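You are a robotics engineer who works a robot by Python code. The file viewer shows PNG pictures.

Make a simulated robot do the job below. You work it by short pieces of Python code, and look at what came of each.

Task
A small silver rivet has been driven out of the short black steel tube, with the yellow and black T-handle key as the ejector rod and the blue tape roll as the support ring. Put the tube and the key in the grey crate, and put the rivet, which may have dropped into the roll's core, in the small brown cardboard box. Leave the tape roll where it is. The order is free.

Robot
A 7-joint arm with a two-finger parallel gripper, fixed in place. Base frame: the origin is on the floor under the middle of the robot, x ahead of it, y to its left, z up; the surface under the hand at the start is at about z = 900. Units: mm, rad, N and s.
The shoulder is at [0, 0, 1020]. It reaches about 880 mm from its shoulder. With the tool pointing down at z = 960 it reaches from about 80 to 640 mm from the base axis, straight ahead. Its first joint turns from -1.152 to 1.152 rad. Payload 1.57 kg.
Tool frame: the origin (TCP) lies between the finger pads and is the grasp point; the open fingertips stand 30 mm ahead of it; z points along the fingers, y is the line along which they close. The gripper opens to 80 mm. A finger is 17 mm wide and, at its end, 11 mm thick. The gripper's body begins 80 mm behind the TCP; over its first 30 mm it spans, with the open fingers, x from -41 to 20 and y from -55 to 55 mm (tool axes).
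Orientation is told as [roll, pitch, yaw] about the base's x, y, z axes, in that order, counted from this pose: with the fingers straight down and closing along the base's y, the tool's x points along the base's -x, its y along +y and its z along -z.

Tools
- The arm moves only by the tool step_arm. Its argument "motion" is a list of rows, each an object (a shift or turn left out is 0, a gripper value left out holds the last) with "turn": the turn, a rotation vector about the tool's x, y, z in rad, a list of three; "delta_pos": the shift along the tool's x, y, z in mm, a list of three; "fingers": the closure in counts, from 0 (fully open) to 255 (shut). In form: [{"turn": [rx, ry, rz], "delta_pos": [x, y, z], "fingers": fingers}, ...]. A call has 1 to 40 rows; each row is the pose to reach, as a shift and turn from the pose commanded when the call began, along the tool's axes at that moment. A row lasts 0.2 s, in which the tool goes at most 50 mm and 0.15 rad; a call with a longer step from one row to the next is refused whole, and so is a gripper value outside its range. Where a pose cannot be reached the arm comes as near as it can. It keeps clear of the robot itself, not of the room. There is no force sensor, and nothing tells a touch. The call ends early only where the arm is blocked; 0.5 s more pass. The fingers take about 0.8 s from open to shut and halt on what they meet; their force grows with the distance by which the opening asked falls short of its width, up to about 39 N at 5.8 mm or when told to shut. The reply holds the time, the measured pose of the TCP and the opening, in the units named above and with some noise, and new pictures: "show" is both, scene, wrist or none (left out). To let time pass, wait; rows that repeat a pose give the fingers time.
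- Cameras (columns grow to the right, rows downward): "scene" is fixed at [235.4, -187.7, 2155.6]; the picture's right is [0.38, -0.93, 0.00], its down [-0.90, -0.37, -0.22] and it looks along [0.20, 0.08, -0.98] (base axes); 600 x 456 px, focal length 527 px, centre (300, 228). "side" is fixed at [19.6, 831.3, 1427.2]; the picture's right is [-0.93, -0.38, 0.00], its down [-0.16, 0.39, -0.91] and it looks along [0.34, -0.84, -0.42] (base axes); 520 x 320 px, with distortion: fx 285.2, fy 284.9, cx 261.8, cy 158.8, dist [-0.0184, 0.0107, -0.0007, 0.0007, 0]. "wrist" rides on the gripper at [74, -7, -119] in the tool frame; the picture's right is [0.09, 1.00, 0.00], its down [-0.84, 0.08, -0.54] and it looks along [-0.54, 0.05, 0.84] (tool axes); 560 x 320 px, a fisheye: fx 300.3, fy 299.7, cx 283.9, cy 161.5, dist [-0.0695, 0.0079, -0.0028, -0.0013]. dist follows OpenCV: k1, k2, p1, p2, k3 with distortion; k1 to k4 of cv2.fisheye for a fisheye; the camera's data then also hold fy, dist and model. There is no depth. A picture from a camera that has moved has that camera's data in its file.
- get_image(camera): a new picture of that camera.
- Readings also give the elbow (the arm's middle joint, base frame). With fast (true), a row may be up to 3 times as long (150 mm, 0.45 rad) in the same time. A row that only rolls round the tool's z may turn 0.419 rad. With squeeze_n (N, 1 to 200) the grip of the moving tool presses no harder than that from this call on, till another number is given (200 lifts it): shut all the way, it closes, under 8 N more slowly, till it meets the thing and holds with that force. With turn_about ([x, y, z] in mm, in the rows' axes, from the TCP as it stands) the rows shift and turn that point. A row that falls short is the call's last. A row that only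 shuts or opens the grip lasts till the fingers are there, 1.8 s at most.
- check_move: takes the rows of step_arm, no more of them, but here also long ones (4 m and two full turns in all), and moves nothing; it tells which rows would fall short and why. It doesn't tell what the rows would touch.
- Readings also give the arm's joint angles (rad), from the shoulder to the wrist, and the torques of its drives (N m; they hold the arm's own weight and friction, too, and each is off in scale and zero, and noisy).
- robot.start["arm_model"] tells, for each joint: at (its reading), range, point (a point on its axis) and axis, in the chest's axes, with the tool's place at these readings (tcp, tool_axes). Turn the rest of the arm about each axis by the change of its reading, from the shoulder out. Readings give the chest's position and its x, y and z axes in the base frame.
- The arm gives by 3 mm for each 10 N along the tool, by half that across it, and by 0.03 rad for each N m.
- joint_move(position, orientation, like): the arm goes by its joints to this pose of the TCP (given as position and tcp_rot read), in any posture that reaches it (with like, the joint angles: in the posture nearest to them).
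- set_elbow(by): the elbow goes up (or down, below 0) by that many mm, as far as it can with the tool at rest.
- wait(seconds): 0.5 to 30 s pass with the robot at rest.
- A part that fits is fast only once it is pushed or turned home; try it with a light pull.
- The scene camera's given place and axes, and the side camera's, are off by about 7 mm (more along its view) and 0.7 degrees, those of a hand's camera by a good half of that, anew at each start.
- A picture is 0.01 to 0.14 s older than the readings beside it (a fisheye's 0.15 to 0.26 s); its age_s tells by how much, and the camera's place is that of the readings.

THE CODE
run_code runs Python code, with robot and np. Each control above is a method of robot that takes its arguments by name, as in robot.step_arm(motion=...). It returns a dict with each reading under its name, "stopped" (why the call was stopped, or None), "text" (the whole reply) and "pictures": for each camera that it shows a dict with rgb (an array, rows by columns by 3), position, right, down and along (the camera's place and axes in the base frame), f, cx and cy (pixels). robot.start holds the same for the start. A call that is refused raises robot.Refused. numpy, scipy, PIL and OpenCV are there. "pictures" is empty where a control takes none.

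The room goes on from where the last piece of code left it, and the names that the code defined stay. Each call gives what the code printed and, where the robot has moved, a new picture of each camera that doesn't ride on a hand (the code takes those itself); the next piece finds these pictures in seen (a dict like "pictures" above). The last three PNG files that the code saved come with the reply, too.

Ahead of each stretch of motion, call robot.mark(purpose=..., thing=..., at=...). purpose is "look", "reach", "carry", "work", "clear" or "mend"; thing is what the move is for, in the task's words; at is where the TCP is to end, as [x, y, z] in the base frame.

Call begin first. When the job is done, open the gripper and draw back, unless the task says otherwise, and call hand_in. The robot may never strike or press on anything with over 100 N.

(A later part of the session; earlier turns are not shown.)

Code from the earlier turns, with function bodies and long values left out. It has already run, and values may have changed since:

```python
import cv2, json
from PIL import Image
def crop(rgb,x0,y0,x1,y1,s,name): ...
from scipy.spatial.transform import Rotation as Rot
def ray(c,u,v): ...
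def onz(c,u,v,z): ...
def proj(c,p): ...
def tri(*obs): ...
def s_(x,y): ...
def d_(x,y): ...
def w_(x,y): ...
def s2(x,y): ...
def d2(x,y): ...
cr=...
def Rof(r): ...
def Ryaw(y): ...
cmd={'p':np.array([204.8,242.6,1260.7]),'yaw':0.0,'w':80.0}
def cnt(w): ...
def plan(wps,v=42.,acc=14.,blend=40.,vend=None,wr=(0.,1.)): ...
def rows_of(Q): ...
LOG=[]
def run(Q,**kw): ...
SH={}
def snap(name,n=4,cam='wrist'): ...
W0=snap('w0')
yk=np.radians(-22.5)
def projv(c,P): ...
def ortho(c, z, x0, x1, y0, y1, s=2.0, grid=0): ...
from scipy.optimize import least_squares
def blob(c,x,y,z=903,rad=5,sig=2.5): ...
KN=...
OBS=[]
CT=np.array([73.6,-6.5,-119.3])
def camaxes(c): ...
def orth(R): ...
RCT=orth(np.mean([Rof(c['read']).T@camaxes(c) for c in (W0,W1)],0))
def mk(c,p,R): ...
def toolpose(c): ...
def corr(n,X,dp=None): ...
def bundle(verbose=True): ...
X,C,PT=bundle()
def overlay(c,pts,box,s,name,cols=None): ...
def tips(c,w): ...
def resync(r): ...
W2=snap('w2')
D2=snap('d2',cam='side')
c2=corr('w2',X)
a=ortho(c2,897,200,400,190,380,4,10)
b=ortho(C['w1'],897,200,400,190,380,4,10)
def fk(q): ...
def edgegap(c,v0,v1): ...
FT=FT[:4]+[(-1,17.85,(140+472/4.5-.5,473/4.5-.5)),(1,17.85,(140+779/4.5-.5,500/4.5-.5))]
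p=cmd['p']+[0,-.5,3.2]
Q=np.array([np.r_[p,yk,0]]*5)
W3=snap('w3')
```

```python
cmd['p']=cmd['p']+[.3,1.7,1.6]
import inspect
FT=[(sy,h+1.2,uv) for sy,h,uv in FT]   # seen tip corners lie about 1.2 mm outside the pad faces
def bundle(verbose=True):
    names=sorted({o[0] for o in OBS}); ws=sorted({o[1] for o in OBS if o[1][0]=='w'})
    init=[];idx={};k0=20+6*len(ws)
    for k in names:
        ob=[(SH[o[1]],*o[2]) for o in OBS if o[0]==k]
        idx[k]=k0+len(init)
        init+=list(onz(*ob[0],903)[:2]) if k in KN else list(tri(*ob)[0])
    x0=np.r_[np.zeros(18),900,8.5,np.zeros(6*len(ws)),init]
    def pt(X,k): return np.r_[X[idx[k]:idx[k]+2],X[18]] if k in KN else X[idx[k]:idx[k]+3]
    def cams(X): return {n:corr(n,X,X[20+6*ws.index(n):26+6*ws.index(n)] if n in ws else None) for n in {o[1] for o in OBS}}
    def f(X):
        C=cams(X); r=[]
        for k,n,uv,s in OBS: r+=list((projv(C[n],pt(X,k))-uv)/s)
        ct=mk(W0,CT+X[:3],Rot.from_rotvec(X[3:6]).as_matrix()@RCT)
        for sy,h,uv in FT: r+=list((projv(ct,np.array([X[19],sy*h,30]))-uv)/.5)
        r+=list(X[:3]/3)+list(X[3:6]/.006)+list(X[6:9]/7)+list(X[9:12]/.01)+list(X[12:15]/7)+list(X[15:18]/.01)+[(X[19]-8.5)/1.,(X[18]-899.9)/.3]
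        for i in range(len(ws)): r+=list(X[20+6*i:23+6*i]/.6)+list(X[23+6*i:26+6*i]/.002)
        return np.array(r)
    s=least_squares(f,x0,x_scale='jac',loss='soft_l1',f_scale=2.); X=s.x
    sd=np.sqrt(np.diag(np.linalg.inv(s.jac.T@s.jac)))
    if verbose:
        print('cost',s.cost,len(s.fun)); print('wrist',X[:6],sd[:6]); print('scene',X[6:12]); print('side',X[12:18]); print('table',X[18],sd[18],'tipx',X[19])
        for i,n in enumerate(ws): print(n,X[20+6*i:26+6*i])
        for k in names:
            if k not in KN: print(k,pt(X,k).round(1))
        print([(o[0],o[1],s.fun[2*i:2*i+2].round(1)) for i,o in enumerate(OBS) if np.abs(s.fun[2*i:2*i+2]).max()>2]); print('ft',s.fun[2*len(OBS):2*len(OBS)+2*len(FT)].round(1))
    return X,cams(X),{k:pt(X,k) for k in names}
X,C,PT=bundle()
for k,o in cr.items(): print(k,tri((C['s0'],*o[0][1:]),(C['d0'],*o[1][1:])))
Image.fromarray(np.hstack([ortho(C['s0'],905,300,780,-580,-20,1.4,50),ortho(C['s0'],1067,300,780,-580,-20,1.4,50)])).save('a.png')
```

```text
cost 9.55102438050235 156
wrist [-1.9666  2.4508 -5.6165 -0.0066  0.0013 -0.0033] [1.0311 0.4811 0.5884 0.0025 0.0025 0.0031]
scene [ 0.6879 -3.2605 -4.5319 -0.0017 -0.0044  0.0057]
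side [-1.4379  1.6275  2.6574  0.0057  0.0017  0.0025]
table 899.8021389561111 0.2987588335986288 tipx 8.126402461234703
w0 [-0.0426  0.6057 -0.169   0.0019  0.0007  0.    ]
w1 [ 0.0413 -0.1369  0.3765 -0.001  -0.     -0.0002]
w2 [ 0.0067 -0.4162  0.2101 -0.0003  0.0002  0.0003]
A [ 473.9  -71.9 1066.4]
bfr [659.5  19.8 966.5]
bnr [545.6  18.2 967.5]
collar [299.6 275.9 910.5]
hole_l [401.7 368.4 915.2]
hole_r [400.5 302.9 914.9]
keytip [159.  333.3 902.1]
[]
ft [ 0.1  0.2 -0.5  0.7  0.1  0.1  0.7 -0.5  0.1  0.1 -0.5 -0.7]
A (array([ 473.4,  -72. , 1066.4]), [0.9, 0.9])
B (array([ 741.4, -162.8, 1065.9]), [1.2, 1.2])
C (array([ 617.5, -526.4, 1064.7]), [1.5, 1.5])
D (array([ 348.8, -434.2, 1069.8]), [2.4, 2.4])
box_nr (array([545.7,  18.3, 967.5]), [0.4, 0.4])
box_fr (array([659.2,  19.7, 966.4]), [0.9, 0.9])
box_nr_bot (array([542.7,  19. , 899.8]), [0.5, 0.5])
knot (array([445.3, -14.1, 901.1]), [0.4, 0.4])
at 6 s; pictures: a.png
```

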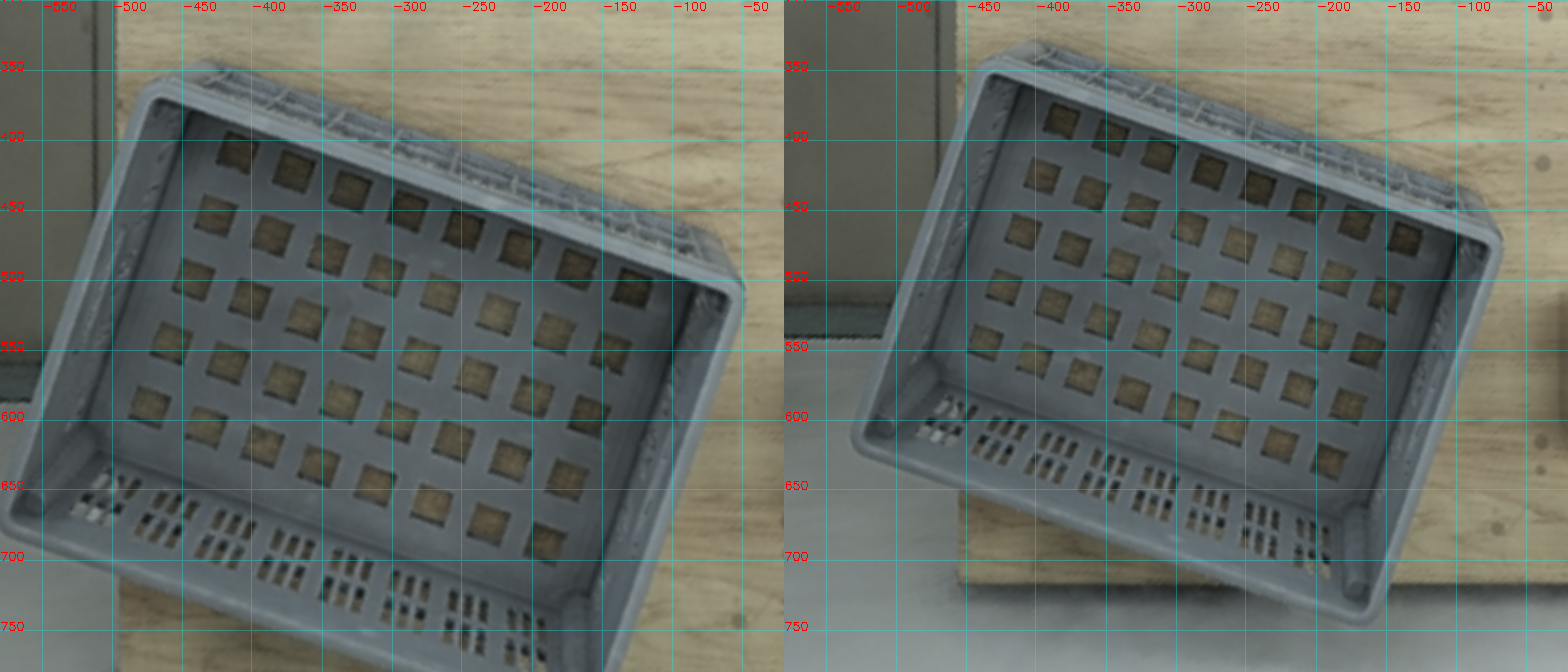

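```python
CC=np.array([545.3,-298.9]);U=np.array([.946,-.324]);V=np.array([-.324,-.946])
pk=CC-35*U+85*V; ykc=np.radians(-132)
pt_=CC-42*U-55*V; ytc=np.radians(-109)
robot.mark(purpose='carry',thing='T-handle key',at=[float(pk[0]),float(pk[1]),937])
Q=plan([([301,274,985],yk,0),([325,225,1050],yk-.15,0)],v=36,acc=10,blend=35); Q[:,4]=0
r=run(Q)
W4=snap('w4'); crop(W4['rgb'],0,0,560,320,2.2,'a.png')
D4=snap('d4',cam='side'); crop(D4['rgb'],180,110,320,270,5,'b.png')
```

```text
7 rows; cmd [ 325.  225. 1050.] -0.543 stopped None
t: 7.7
position: [325.2, 225.0, 1051.1]
tcp_rot: [0.001, -0.002, -0.543]
grip_width: 14.8
joint angles: [-0.606, 0.12, 0.267, 1.6, -0.002, 1.152, 1.148]
joint torques: [0.12, -7.01, -7.36, -4.39, -0.11, 0.01, 0.01]
elbow: [98.1, 67.4, 1366.4]
joints allow a turn about the tool's z of: [1.745, -4.014]
chest position: [1.2, 0.1, 1019.9]
chest axes: [[1.0, 0.0, 0.0], [0.0, 1.0, 0.0], [0.0, 0.0, 1.0]]
at 8 s; pictures: scene, side, a.png, b.png
```

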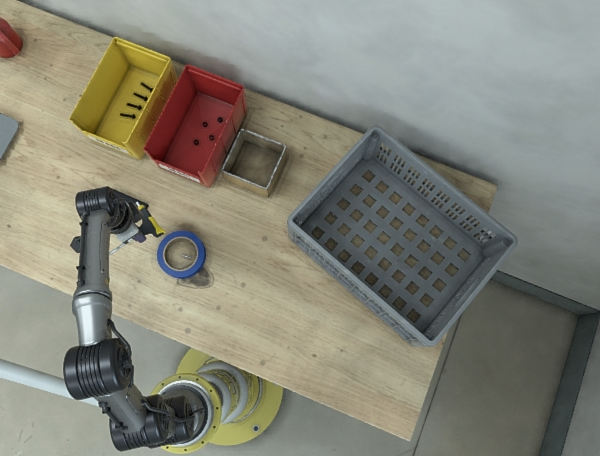

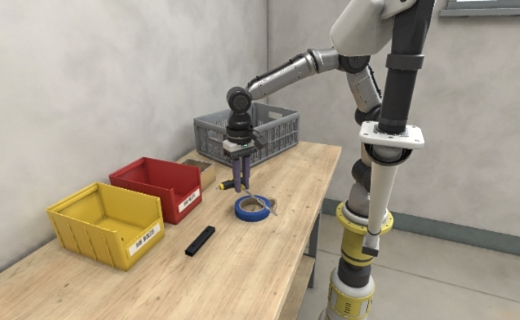

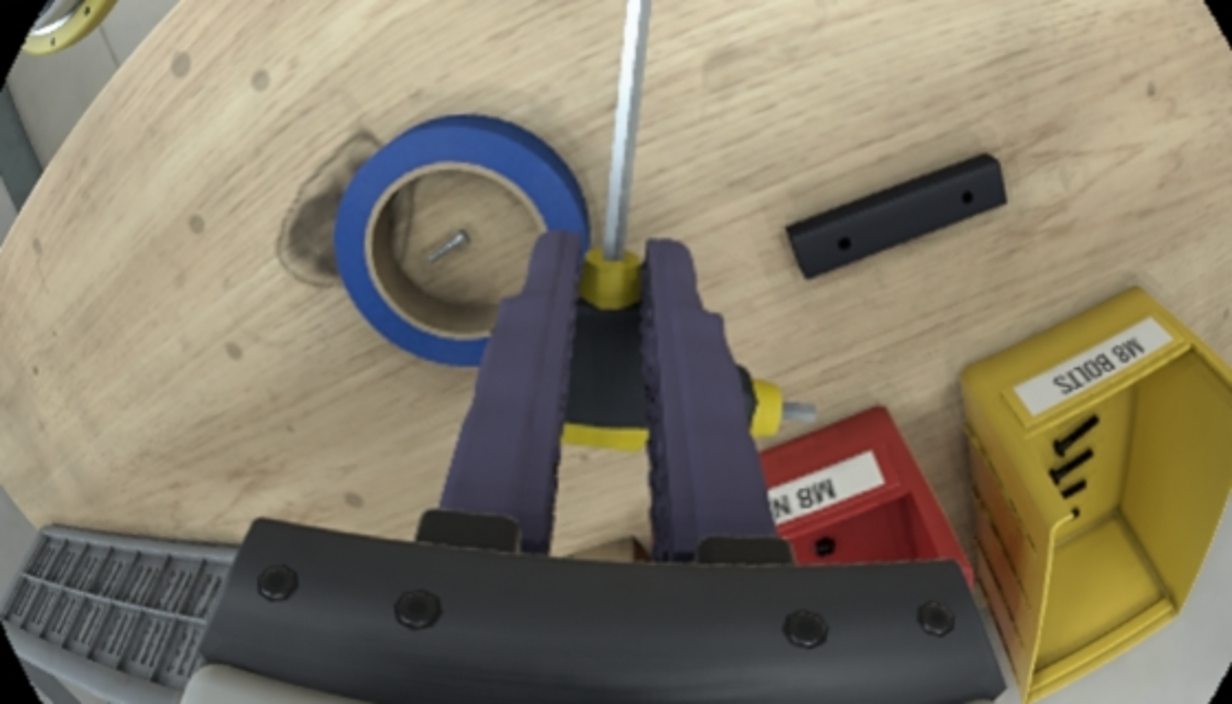

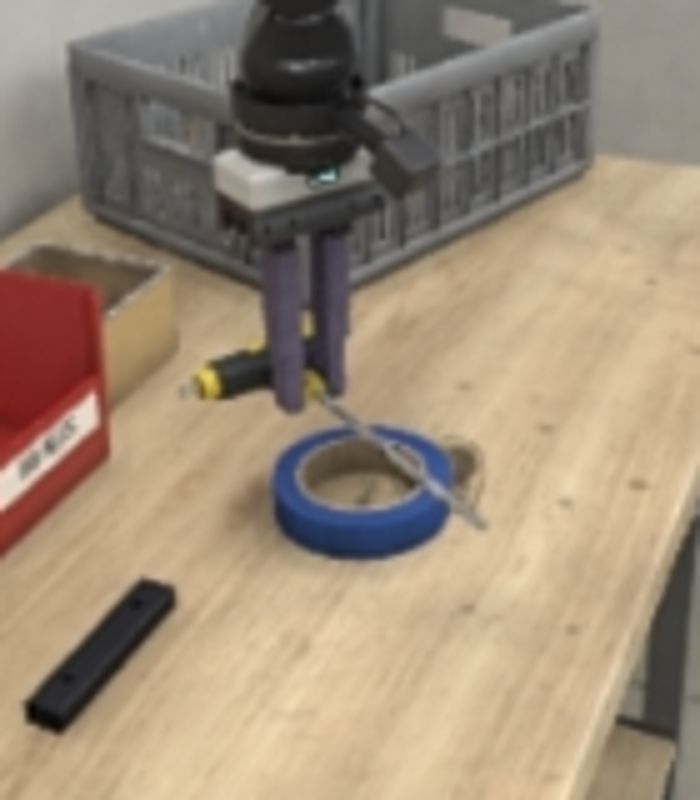

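```python
pt4,Rt4=toolpose(W4)
print('tip predicted',(projv(C['d0'],pt4+Rt4@[151.5,0,29])+.5-[180,110])*5)
Q=plan([([385,60,1135],np.radians(-58),0),([*pk,1135],ykc,0),([*pk,1030],ykc,0)],v=44,acc=12,blend=[70,45],vend=8); Q[:,4]=0
print(Q.round(1))
ck=robot.check_move(motion=rows_of(Q)+rows_of([np.r_[pk,935,ykc,0]]))['text']; print(ck)
assert 'every row' in ck
r=run(Q)
W5=snap('w5'); crop(W5['rgb'],0,0,560,320,2.4,'a.png')
```

```text
tip predicted [483.1202 530.9905]
[[ 327.4  218.3 1053.4   -0.6    0. ]
 [ 333.4  201.9 1061.9   -0.6    0. ]
 [ 342.9  175.8 1075.3   -0.7    0. ]
 [ 355.6  140.9 1093.3   -0.8    0. ]
 [ 368.8  104.3 1111.6   -0.9    0. ]
 [ 381.3   65.5 1125.4   -1.     0. ]
 [ 392.7   24.8 1133.1   -1.1    0. ]
 [ 402.9  -17.  1135.    -1.2    0. ]
 [ 412.7  -58.9 1135.    -1.4    0. ]
 [ 422.5 -100.9 1135.    -1.5    0. ]
 [ 432.2 -142.8 1135.    -1.6    0. ]
 [ 442.  -184.7 1135.    -1.8    0. ]
 [ 451.7 -226.7 1135.    -1.9    0. ]
 [ 461.5 -268.6 1135.    -2.     0. ]
 [ 471.3 -310.5 1135.    -2.1    0. ]
 [ 480.7 -350.8 1128.6   -2.3    0. ]
 [ 484.5 -367.5 1098.3   -2.3    0. ]
 [ 484.6 -368.  1069.7   -2.3    0. ]
 [ 484.6 -368.  1048.8   -2.3    0. ]
 [ 484.6 -368.  1035.6   -2.3    0. ]
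 [ 484.6 -368.  1030.    -2.3    0. ]]
would fall short: row 16, 17 (row 16: joint 6 at its end (1 is at the shoulder); short by 29.0 mm and 0.087 rad; another posture of the arm reaches the last pose)
Traceback (most recent call last):
  File "code16", line 7, in <module>
    assert 'every row' in ck
           ^^^^^^^^^^^^^^^^^
AssertionError
at 8 s; pictures: scene, side
```

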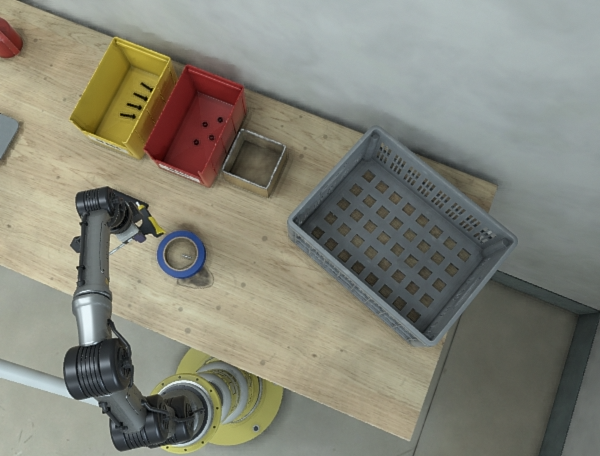

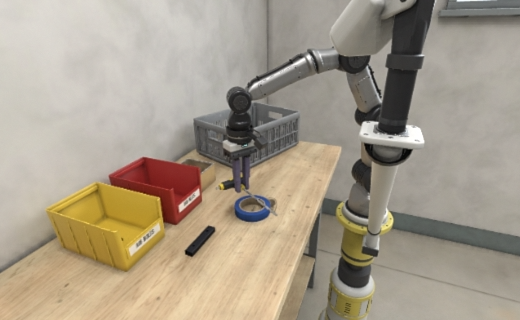

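```python
def boxpts(x0,x1,y0,y1,z0,z1,n=4):
    return np.array([[x,y,z] for x in np.linspace(x0,x1,n) for y in np.linspace(y0,y1,n) for z in np.linspace(z0,z1,n)])
HAND=np.vstack([boxpts(-41,20,-55,55,-80,-115),boxpts(-42,42,-42,42,-115,-200),boxpts(55,110,-28,18,-105,-160),boxpts(-9,9,-32,32,30,-80)])
KEY=np.vstack([boxpts(0,152,-3,3,20,31,12),boxpts(-52,-20,-40,62,8,31)])
def crate_clear(q,pts):
    P=q[:3]+pts@Ryaw(q[3]).T; u=np.abs((P[:,:2]-CC)@U); v=np.abs((P[:,:2]-CC)@V)
    ins=np.minimum(132-u,182-v); out=np.hypot(np.maximum(u-150,0),np.maximum(v-200,0)); h=np.maximum(np.maximum(ins,out),0)
    return np.hypot(h,np.maximum(P[:,2]-1070,0)).min()
Q=plan([([385,60,1130],np.radians(-58),0),([480,-318,1124],np.radians(-126),0),([*pk,1030],ykc,0)],v=44,acc=12,blend=[70,45],vend=8); Q[:,4]=0
for q in Q: print(q.round(1),round(crate_clear(q,np.vstack([HAND,KEY])),1))
print(crate_clear(np.r_[pk,935,ykc],np.vstack([HAND,KEY])))
ck=robot.check_move(motion=rows_of(Q)+rows_of([np.r_[pk,935,ykc,0]]))['text']; print(ck)
```

```text
[ 327.5  218.2 1053.3   -0.6    0. ] 247.7
[ 333.5  201.6 1061.3   -0.6    0. ] 230.8
[ 343.1  175.1 1074.2   -0.7    0. ] 204.4
[ 356.   139.7 1091.4   -0.8    0. ] 170.8
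[ 369.4  102.5 1108.7   -0.9    0. ] 138.3
[ 382.2   63.3 1121.2   -1.     0. ] 101.9
[ 394.1   22.5 1127.8   -1.1    0. ] 61.4
[ 404.9  -19.3 1128.7   -1.3    0. ] 31.2
[ 415.4  -61.1 1128.1   -1.4    0. ] 27.1
[ 425.9 -102.9 1127.4   -1.5    0. ] 26.4
[ 436.5 -144.8 1126.7   -1.7    0. ] 25.7
[ 447.  -186.6 1126.1   -1.8    0. ] 25.1
[ 457.5 -228.4 1125.4   -1.9    0. ] 24.4
[ 468.  -270.3 1124.8   -2.     0. ] 23.9
[ 477.3 -310.2 1115.5   -2.2    0. ] 23.9
[ 481.6 -335.6 1090.3   -2.2    0. ] 28.8
[ 482.9 -349.3 1065.2   -2.3    0. ] 33.4
[ 483.8 -359.1 1046.7   -2.3    0. ] 33.7
[ 484.4 -365.3 1034.9   -2.3    0. ] 27.5
[ 484.6 -368.  1030.    -2.3    0. ] 24.9
24.861332219212073
every row is in reach
at 8 s; pictures: scene, side
```

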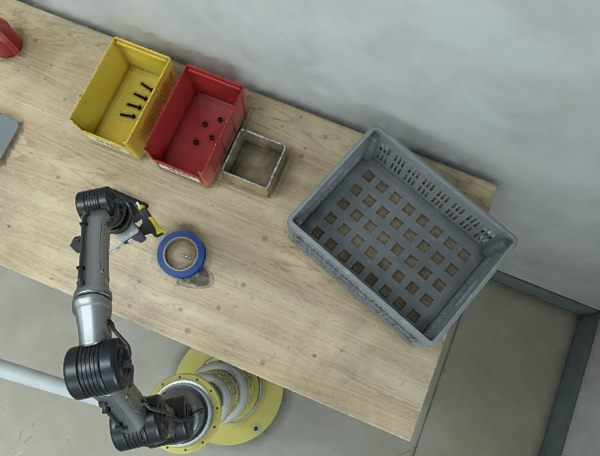

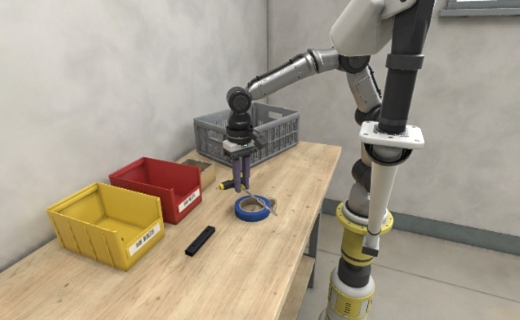

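```python
Q=plan([([385,60,1130],np.radians(-58),0),([480,-318,1124],np.radians(-126),0),([*pk,1030],ykc,0),([*pk,1000],ykc,0)],v=44,acc=12,blend=[70,45,25],vend=8); Q[:,4]=0
assert min(crate_clear(q,np.vstack([HAND,KEY])) for q in Q)>20
ck=robot.check_move(motion=rows_of(Q))['text']; assert 'every row' in ck
r=run(Q)
W5=snap('w5'); crop(W5['rgb'],0,0,560,320,2.4,'a.png')
c5=corr('w5',X)
Image.fromarray(np.hstack([ortho(c5,905,380,640,-480,-220,2.8,50),ortho(C['s0'],905,380,640,-480,-220,2.8,50)])).save('b.png')
```

```text
21 rows; cmd [ 484.6 -368.  1000. ] -2.304 stopped None
t: 12.3
position: [485.8, -366.7, 999.1]
tcp_rot: [-0.001, 0.001, -2.302]
grip_width: 14.8
joint angles: [0.648, 0.925, 0.056, 0.653, 0.0, 1.508, 1.656]
joint torques: [-0.03, -13.41, -10.0, -4.68, -0.04, 0.05, 0.02]
elbow: [253.6, -191.6, 1207.9]
joints allow a turn about the tool's z of: [1.222, -4.538]
chest position: [1.2, 0.1, 1019.9]
chest axes: [[1.0, 0.0, 0.0], [0.0, 1.0, 0.0], [0.0, 0.0, 1.0]]
at 12 s; pictures: scene, side, a.png, b.png
```

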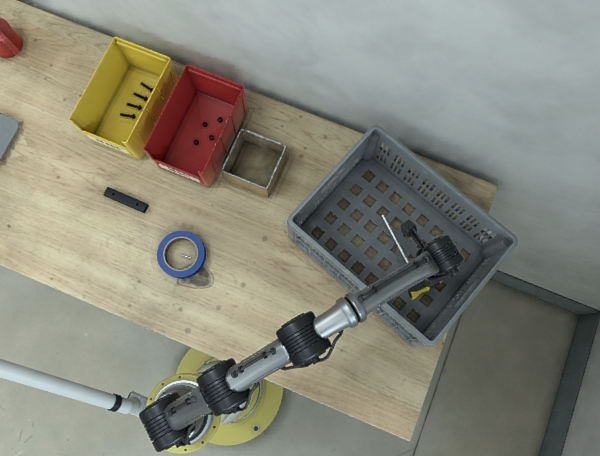

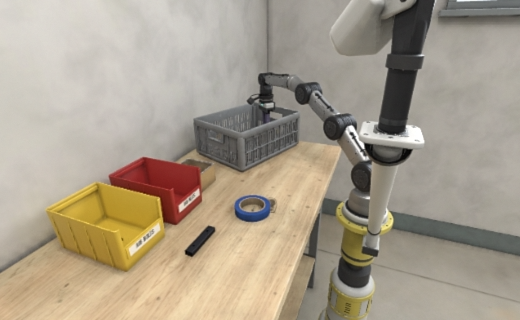

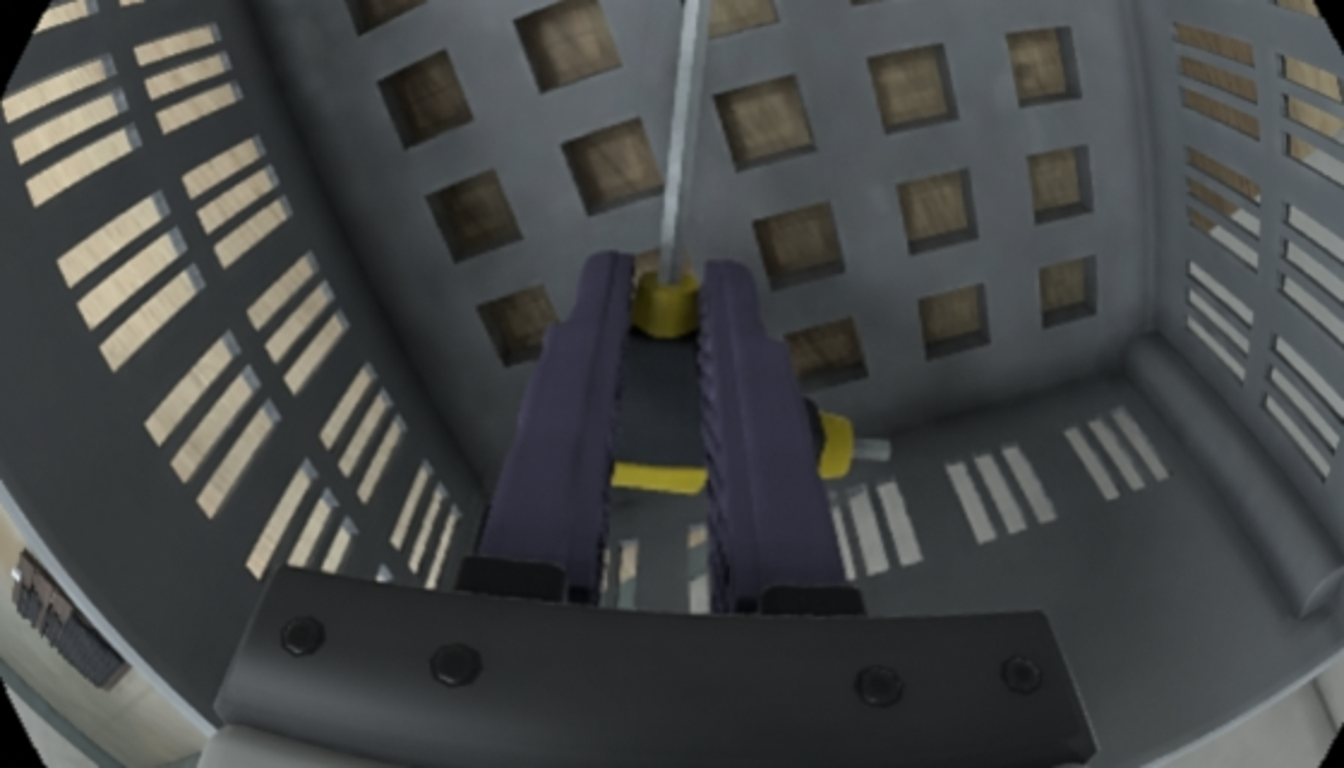

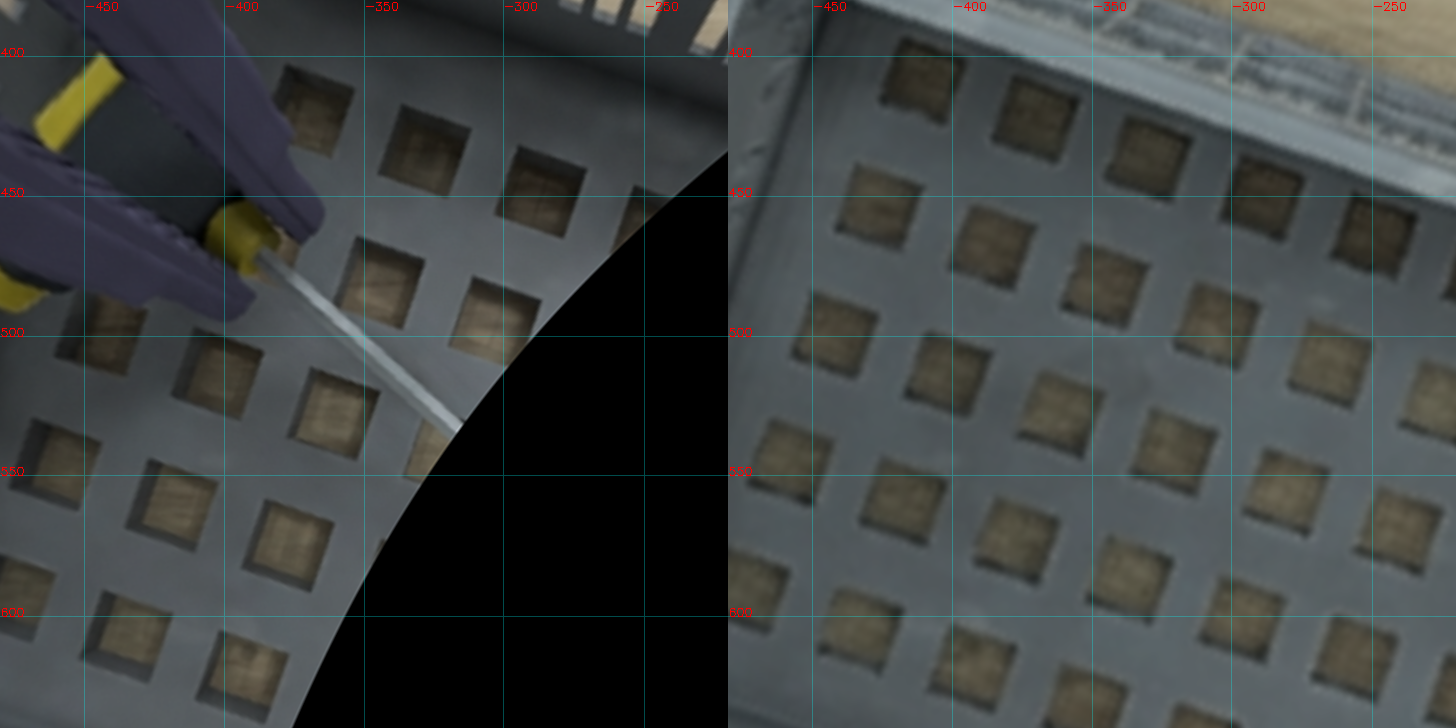

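```python
crop(W5['rgb'],300,0,480,170,6,'a.png')
def ortho_uv(c,z,u0,u1,v0,v1,s=4.):
    us=u0+np.arange(int((u1-u0)*s))/s; vs=v0+np.arange(int((v1-v0)*s))/s
    A,B=np.meshgrid(us,vs,indexing='ij'); P=np.concatenate([CC+A[...,None]*U+B[...,None]*V,np.full(A.shape+(1,),z)],-1)
    uv=projv(c,P).astype(np.float32); return cv2.remap(c['rgb'],uv[...,0],uv[...,1],cv2.INTER_CUBIC)
im=ortho_uv(c5,908,-120,130,30,190,5.)
Image.fromarray(np.clip(im*1.8,0,255).astype(np.uint8)).save('b.png')
print('cam u,v,z',(c5['position'][:2]-CC)@U,(c5['position'][:2]-CC)@V,c5['position'][2])
```

```text
cam u,v,z -8.564284112924883 14.45567366467578 1124.615751612687
at 12 s; pictures: a.png, b.png
```

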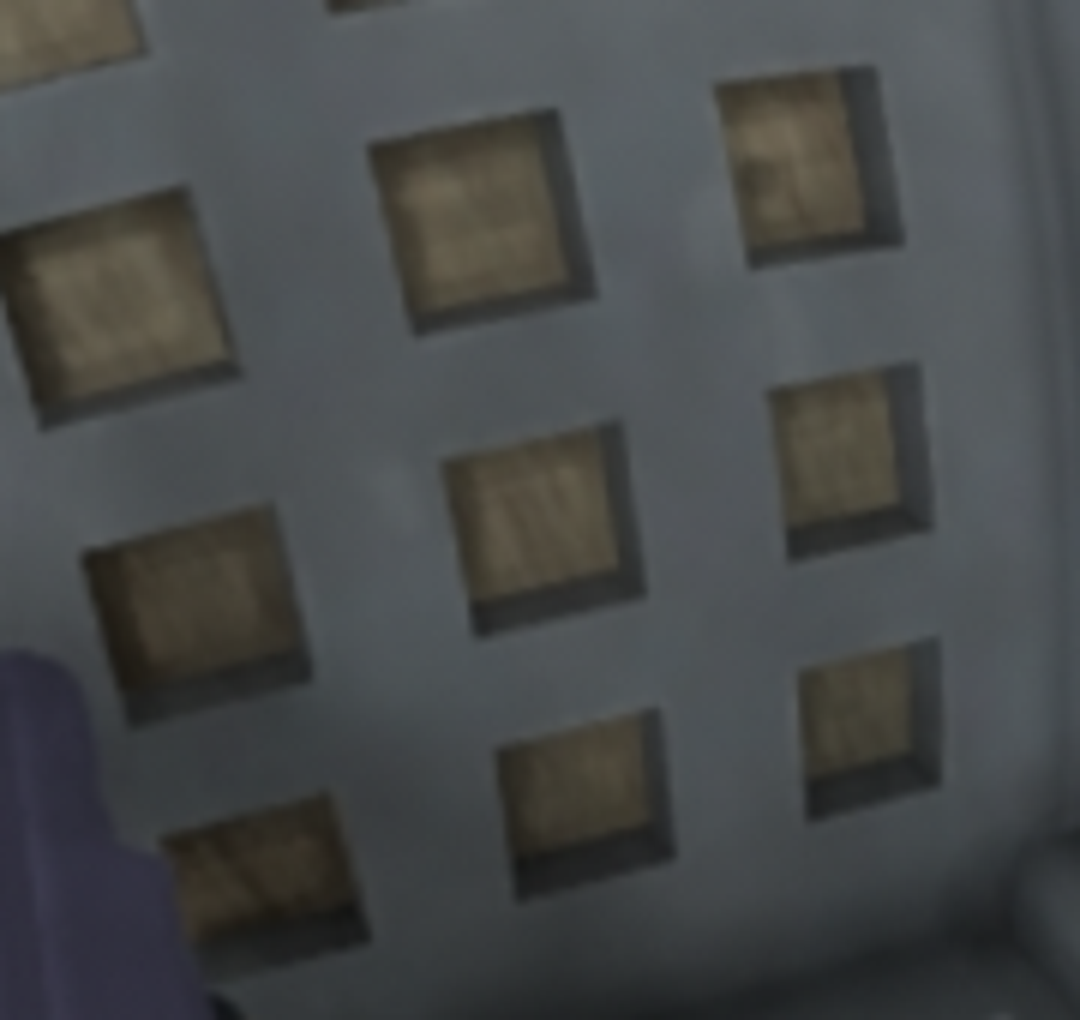

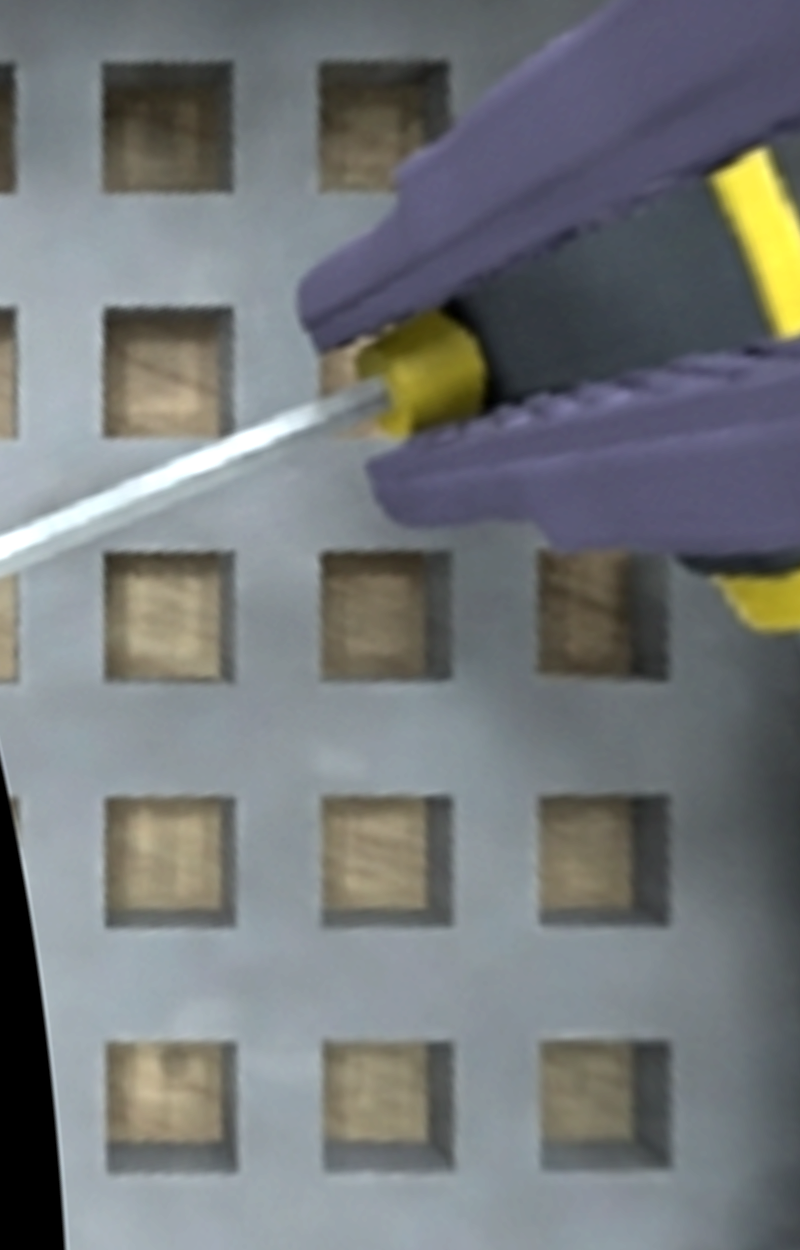

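```python
robot.mark(purpose='carry',thing='T-handle key',at=[float(pk[0]),float(pk[1]),943])
Q=plan([([*pk,943.3],ykc,0)],v=24,acc=10,vend=4); Q[:,4]=0
r=run(Q)
W6=snap('w6'); crop(W6['rgb'],100,0,460,220,3.5,'a.png')
def addknots(n,keys):
    c=corr(n,X)
    for k in keys:
        uv,inf=blob(c,*PT[k][:2],z=900,rad=4); print(k,inf,PT[k][:2].round(1)); OBS.append((k,n,uv,.35))
addknots('w4','abcefk')
OBS.append(('hole_l','w4',np.array([967/2.2-.5,197.5/2.2-.5]),.5)); OBS.append(('hole_r','w4',np.array([845/2.2-.5,243/2.2-.5]),.5))
X,C,PT=bundle()
Image.fromarray(np.vstack([ortho(C[n],915,370,430,260,410,7,10) for n in ('w4','s0')])).save('b.png')
Image.fromarray(np.hstack([ortho(C['w4'],902.5,280,380,100,200,7,10),ortho(C['w4'],925,280,380,100,200,7,10)])).save('c.png')
```

```text
6 rows; cmd [ 484.6 -368.   943.3] -2.304 stopped None
t: 14.0
position: [484.5, -367.9, 944.2]
tcp_rot: [-0.001, 0.001, -2.302]
grip_width: 14.8
joint angles: [0.649, 0.901, 0.145, 0.754, 0.0, 1.344, 1.655]
joint torques: [0.19, -13.58, -9.67, -4.3, -0.01, -0.13, -0.03]
elbow: [254.3, -193.0, 1204.6]
joints allow a turn about the tool's z of: [1.222, -4.538]
chest position: [1.2, 0.1, 1019.9]
chest axes: [[1.0, 0.0, 0.0], [0.0, 1.0, 0.0], [0.0, 0.0, 1.0]]
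a (np.float64(173.1), np.float64(60.2), -14.4) [173.4  63.5]
b (np.float64(211.8), np.float64(97.2), -16.9) [211.5 100.2]
c (np.float64(249.5), np.float64(15.8), -15.3) [249.2  19.4]
e (np.float64(322.9), np.float64(-16.5), -15.6) [321.9 -12.5]
f (np.float64(393.4), np.float64(520.5), -16.8) [390.1 521.5]
k (np.float64(446.7), np.float64(-18.6), -11.4) [444.7 -14.6]
cost 18.714073068399195 178
wrist [-1.604   2.3861 -5.4955 -0.0069  0.0008 -0.0035] [0.9837 0.4595 0.5784 0.0023 0.0023 0.0031]
scene [ 0.0975 -3.7077 -2.5714 -0.0022 -0.0048  0.0046]
side [-1.2194  2.6184  3.9087  0.0059  0.0016  0.0016]
table 899.827855035922 0.2962379425952147 tipx 8.433343147235103
w0 [-0.0181  0.3843  0.1984  0.0011  0.0001 -0.0011]
w1 [ 0.4289 -0.5646  0.8113 -0.0014 -0.0002 -0.0014]
w2 [ 0.3073 -0.7845  0.3638 -0.0004  0.0002  0.0007]
w4 [-0.8168  1.0953 -1.5064  0.0015  0.0002  0.0021]
A [ 474.1  -72.9 1066.9]
bfr [660.2  18.8 966.7]
bnr [546.1  17.2 967.7]
collar [299.9 275.5 910.4]
hole_l [402.8 368.  914.9]
hole_r [401.3 302.6 915.3]
keytip [159.2 333.1 901.9]
[]
ft [ 0.   0.2 -0.4  0.7  0.1  0.1  0.7 -0.5  0.1  0.1 -0.4 -0.7]
at 14 s; pictures: scene, side, a.png, b.png, c.png
```

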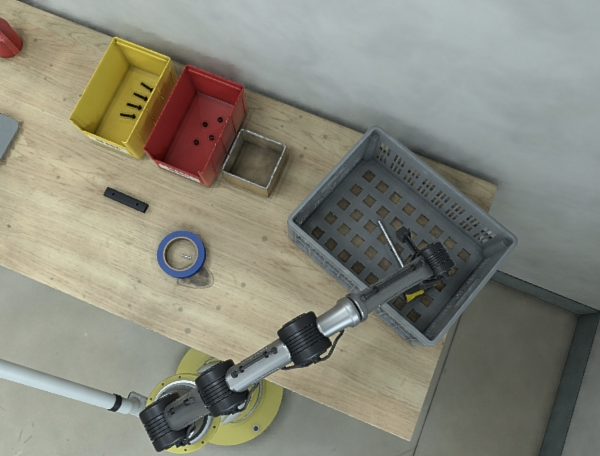

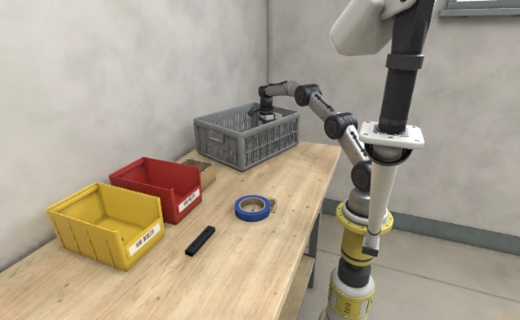

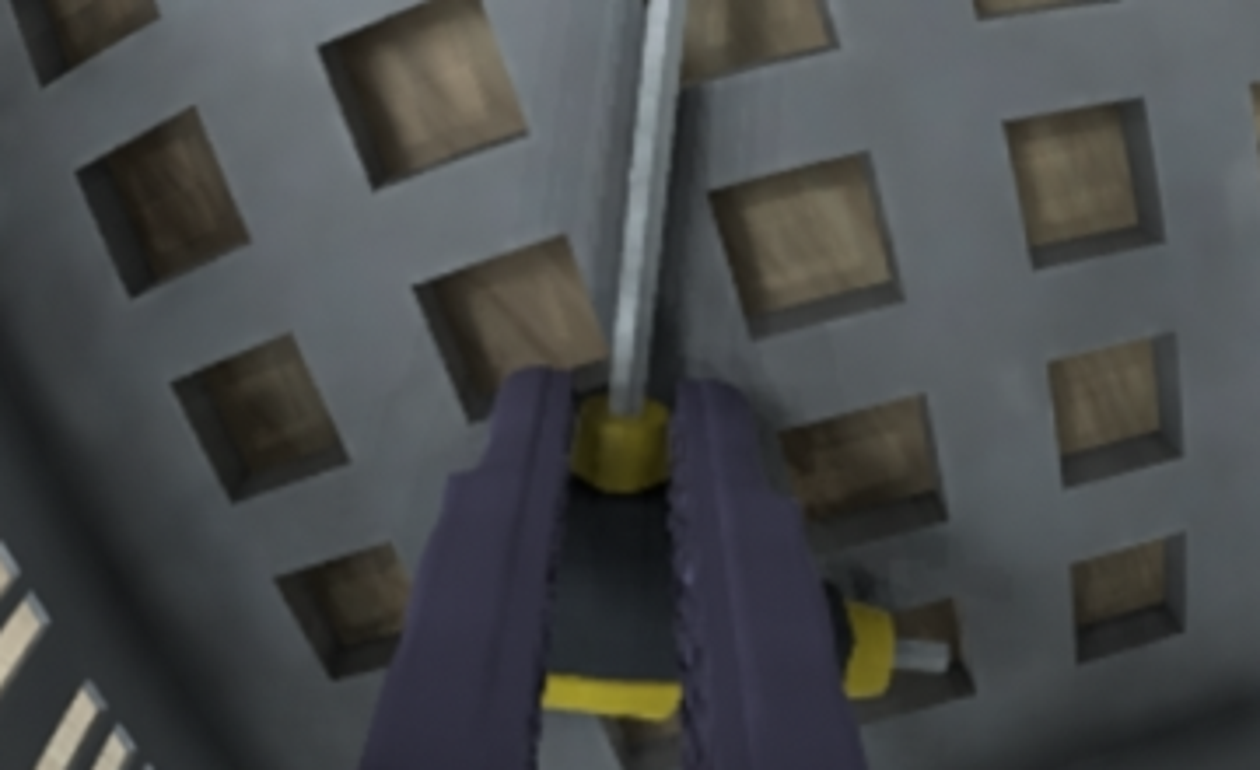

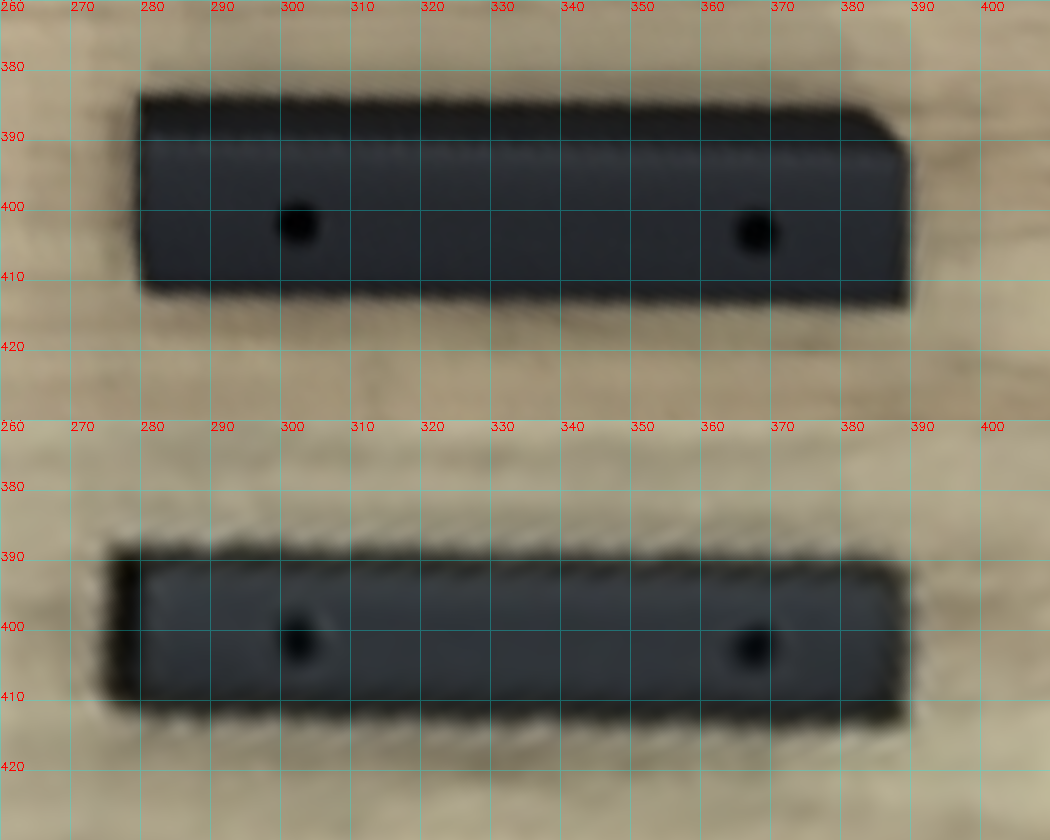

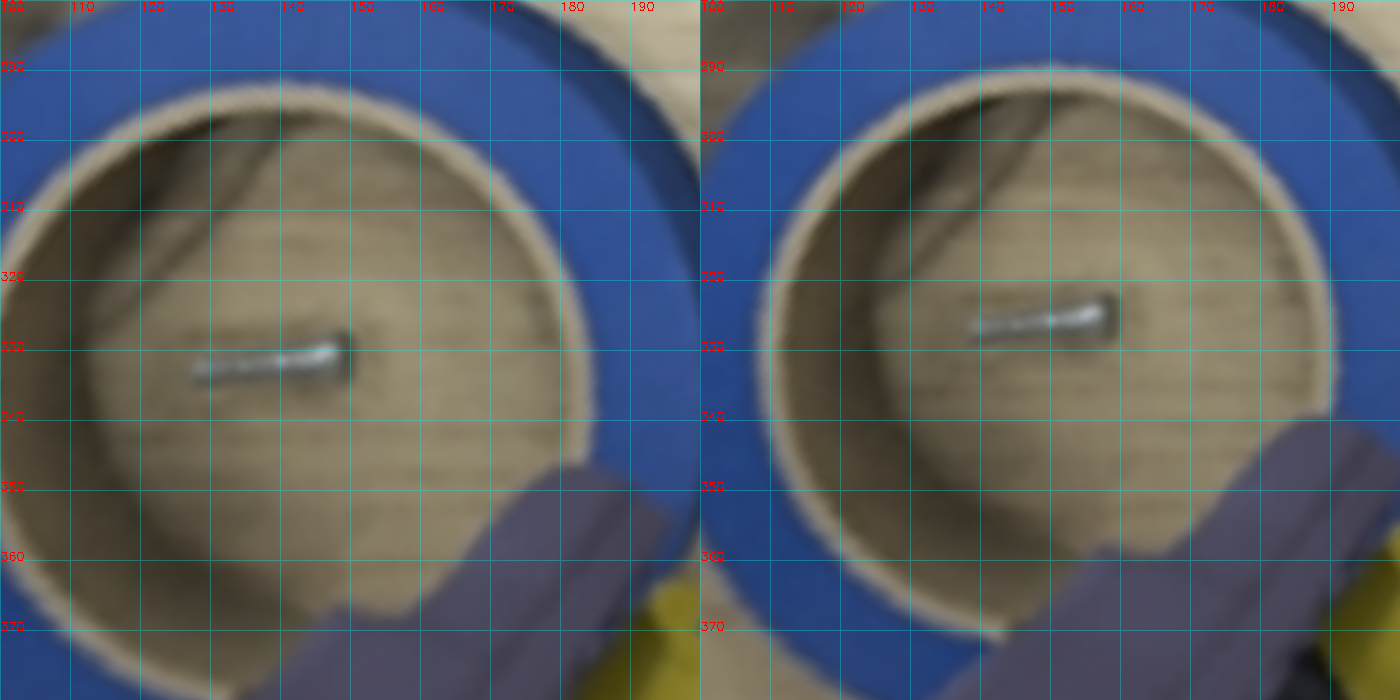

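```python
c5=corr('w5',X);c6=corr('w6',X)
prs=[((300+716/6,86/6),(100+1004/3.5*1,122/3.5))]
a5=[(370,146),(557,109),(597,297),(416,335),(443,462),(621,421),(646,597),(476,637),(190,186),(243,377)]
a6=[(1004,122),(1143,98),(1164,242),(1035,269),(1048,362),(1174,333),(1183,455),(1065,488),(870,152),(905,298)]
zs=[tri((c5,300+a[0]/6-.5,a[1]/6-.5),(c6,100+b[0]/3.5-.5,b[1]/3.5-.5))[0][2] for a,b in zip(a5,a6)]; print(zs,np.median(zs))
assert np.median(zs)>908
robot.mark(purpose='clear',thing='T-handle key',at=[482,-322,1112])
Q0=np.array([np.r_[cmd['p'],ykc,w] for w in (24,36,36)])
Q=plan([([*pk,1030],ykc,36),([482,-322,1112],np.radians(-127),36)],v=42,acc=12,blend=45); Q[:,4]=36
Q=np.vstack([Q0,Q]); print([round(crate_clear(q,HAND)) for q in Q])
ck=robot.check_move(motion=rows_of(Q))['text']; assert 'every row' in ck,ck
r=run(Q)
W7=snap('w7'); crop(W7['rgb'],0,0,560,320,2.4,'a.png')
```

```text
[np.float64(898.7), np.float64(905.0), np.float64(907.6), np.float64(909.0), np.float64(908.1), np.float64(908.3), np.float64(909.3), np.float64(912.2), np.float64(905.8), np.float64(907.9)] 908.0
Traceback (most recent call last):
  File "code21", line 7, in <module>
    assert np.median(zs)>908
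           ^^^^^^^^^^^^^^^^^
AssertionError
at 14 s; pictures: none, as the robot has not moved
```

```python
def holes(c,z,u0,u1,v0,v1,s=4.):
    im=ortho_uv(c,z,u0,u1,v0,v1,s).astype(np.float32)
    return im
im=holes(C['s0'],911,-120,120,-175,175)
wood=(im[...,0]-im[...,2])/(im.sum(2)+1)
wood=cv2.GaussianBlur(wood,(0,0),3)
m=(wood>(np.median(wood)+np.percentile(wood,90))/2).astype(np.uint8)
n,lab,st,ce=cv2.connectedComponentsWithStats(m)
ce=np.array([c for c,s_0 in zip(ce[1:],st[1:]) if 5000<s_0[4]<14000])/4+[-175,-120]
iv=np.round(ce[:,0]/43+3.5); iu=np.round(ce[:,1]/48+2)
print(len(ce),'scene pitch v',np.polyfit(iv,ce[:,0],1),'u',np.polyfit(iu,ce[:,1],1))
im=ortho_uv(c6,911,-120,130,30,190,5.)
Image.fromarray(np.clip(im*1.8,0,255).astype(np.uint8)).save('b.png')
print('cam u,v,z',(c6['position'][:2]-CC)@U,(c6['position'][:2]-CC)@V,c6['position'][2])
```

```text
40 scene pitch v [  42.4771 -146.3978] u [ 47.9424 -94.0018]
cam u,v,z -10.628380945070724 15.24919846464722 1068.0977328282781
at 14 s; pictures: b.png
```

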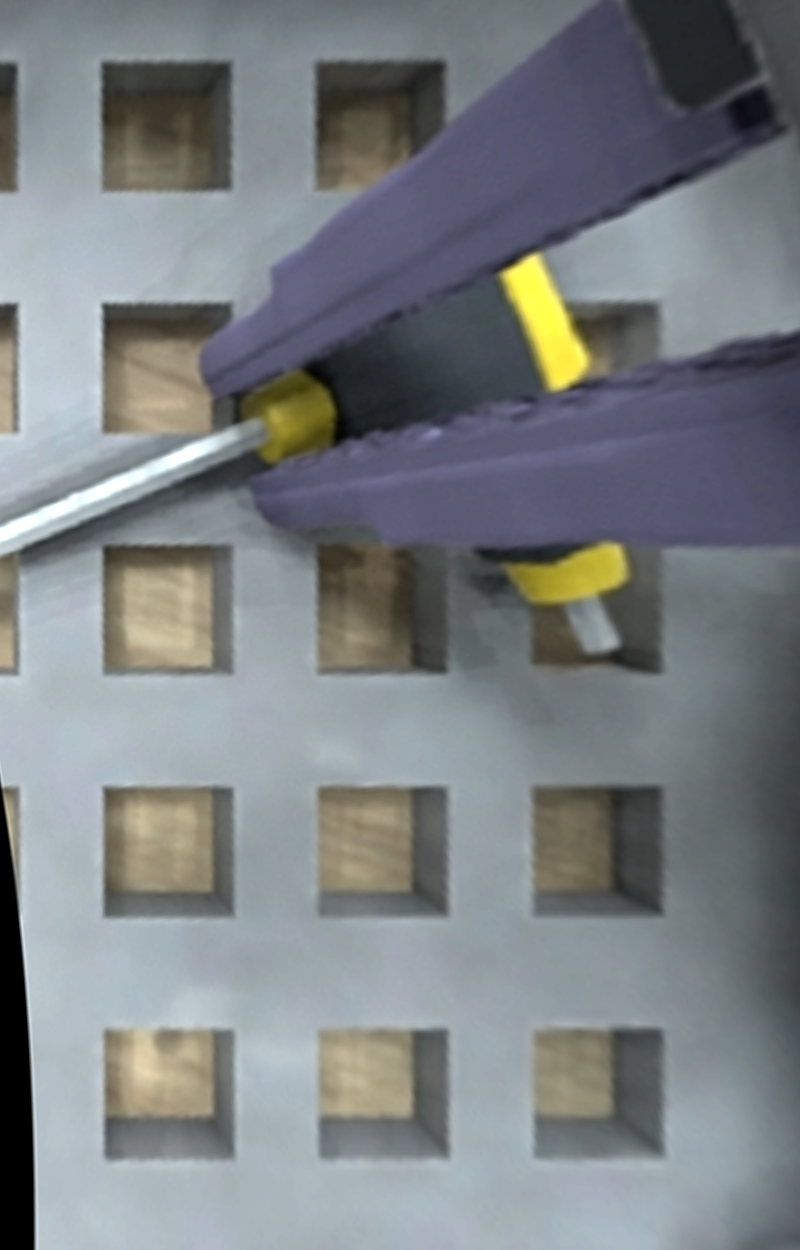

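```python
robot.mark(purpose='clear',thing='T-handle key',at=[482,-322,1112])
Q0=np.array([np.r_[cmd['p']-[0,0,.5],ykc,w] for w in (22,38,38)])
Q=plan([([*pk,1030],ykc,38),([482,-322,1112],np.radians(-127),38)],v=42,acc=12,blend=45); Q[:,4]=38
Q=np.vstack([Q0,Q]); print([round(crate_clear(q,HAND)) for q in Q])
ck=robot.check_move(motion=rows_of(Q))['text']; assert 'every row' in ck,ck
r=run(Q)
W7=snap('w7'); crop(W7['rgb'],0,0,560,320,2.4,'a.png')
```

```text
[30, 30, 30, 30, 30, 31, 51, 56, 51, 48, 48]
11 rows; cmd [ 482. -322. 1112.] -2.217 stopped None
t: 17.0
position: [480.9, -322.2, 1113.4]
tcp_rot: [0.004, 0.0, -2.216]
grip_width: 37.7
joint angles: [0.59, 0.916, -0.086, 0.497, 0.002, 1.808, 1.628]
joint torques: [0.42, -12.13, -8.81, -4.17, 0.03, 0.07, -0.04]
elbow: [252.6, -164.4, 1236.0]
joints allow a turn about the tool's z of: [1.222, -4.538]
chest position: [1.2, 0.1, 1019.9]
chest axes: [[1.0, 0.0, 0.0], [0.0, 1.0, 0.0], [0.0, 0.0, 1.0]]
at 17 s; pictures: scene, side, a.png
```

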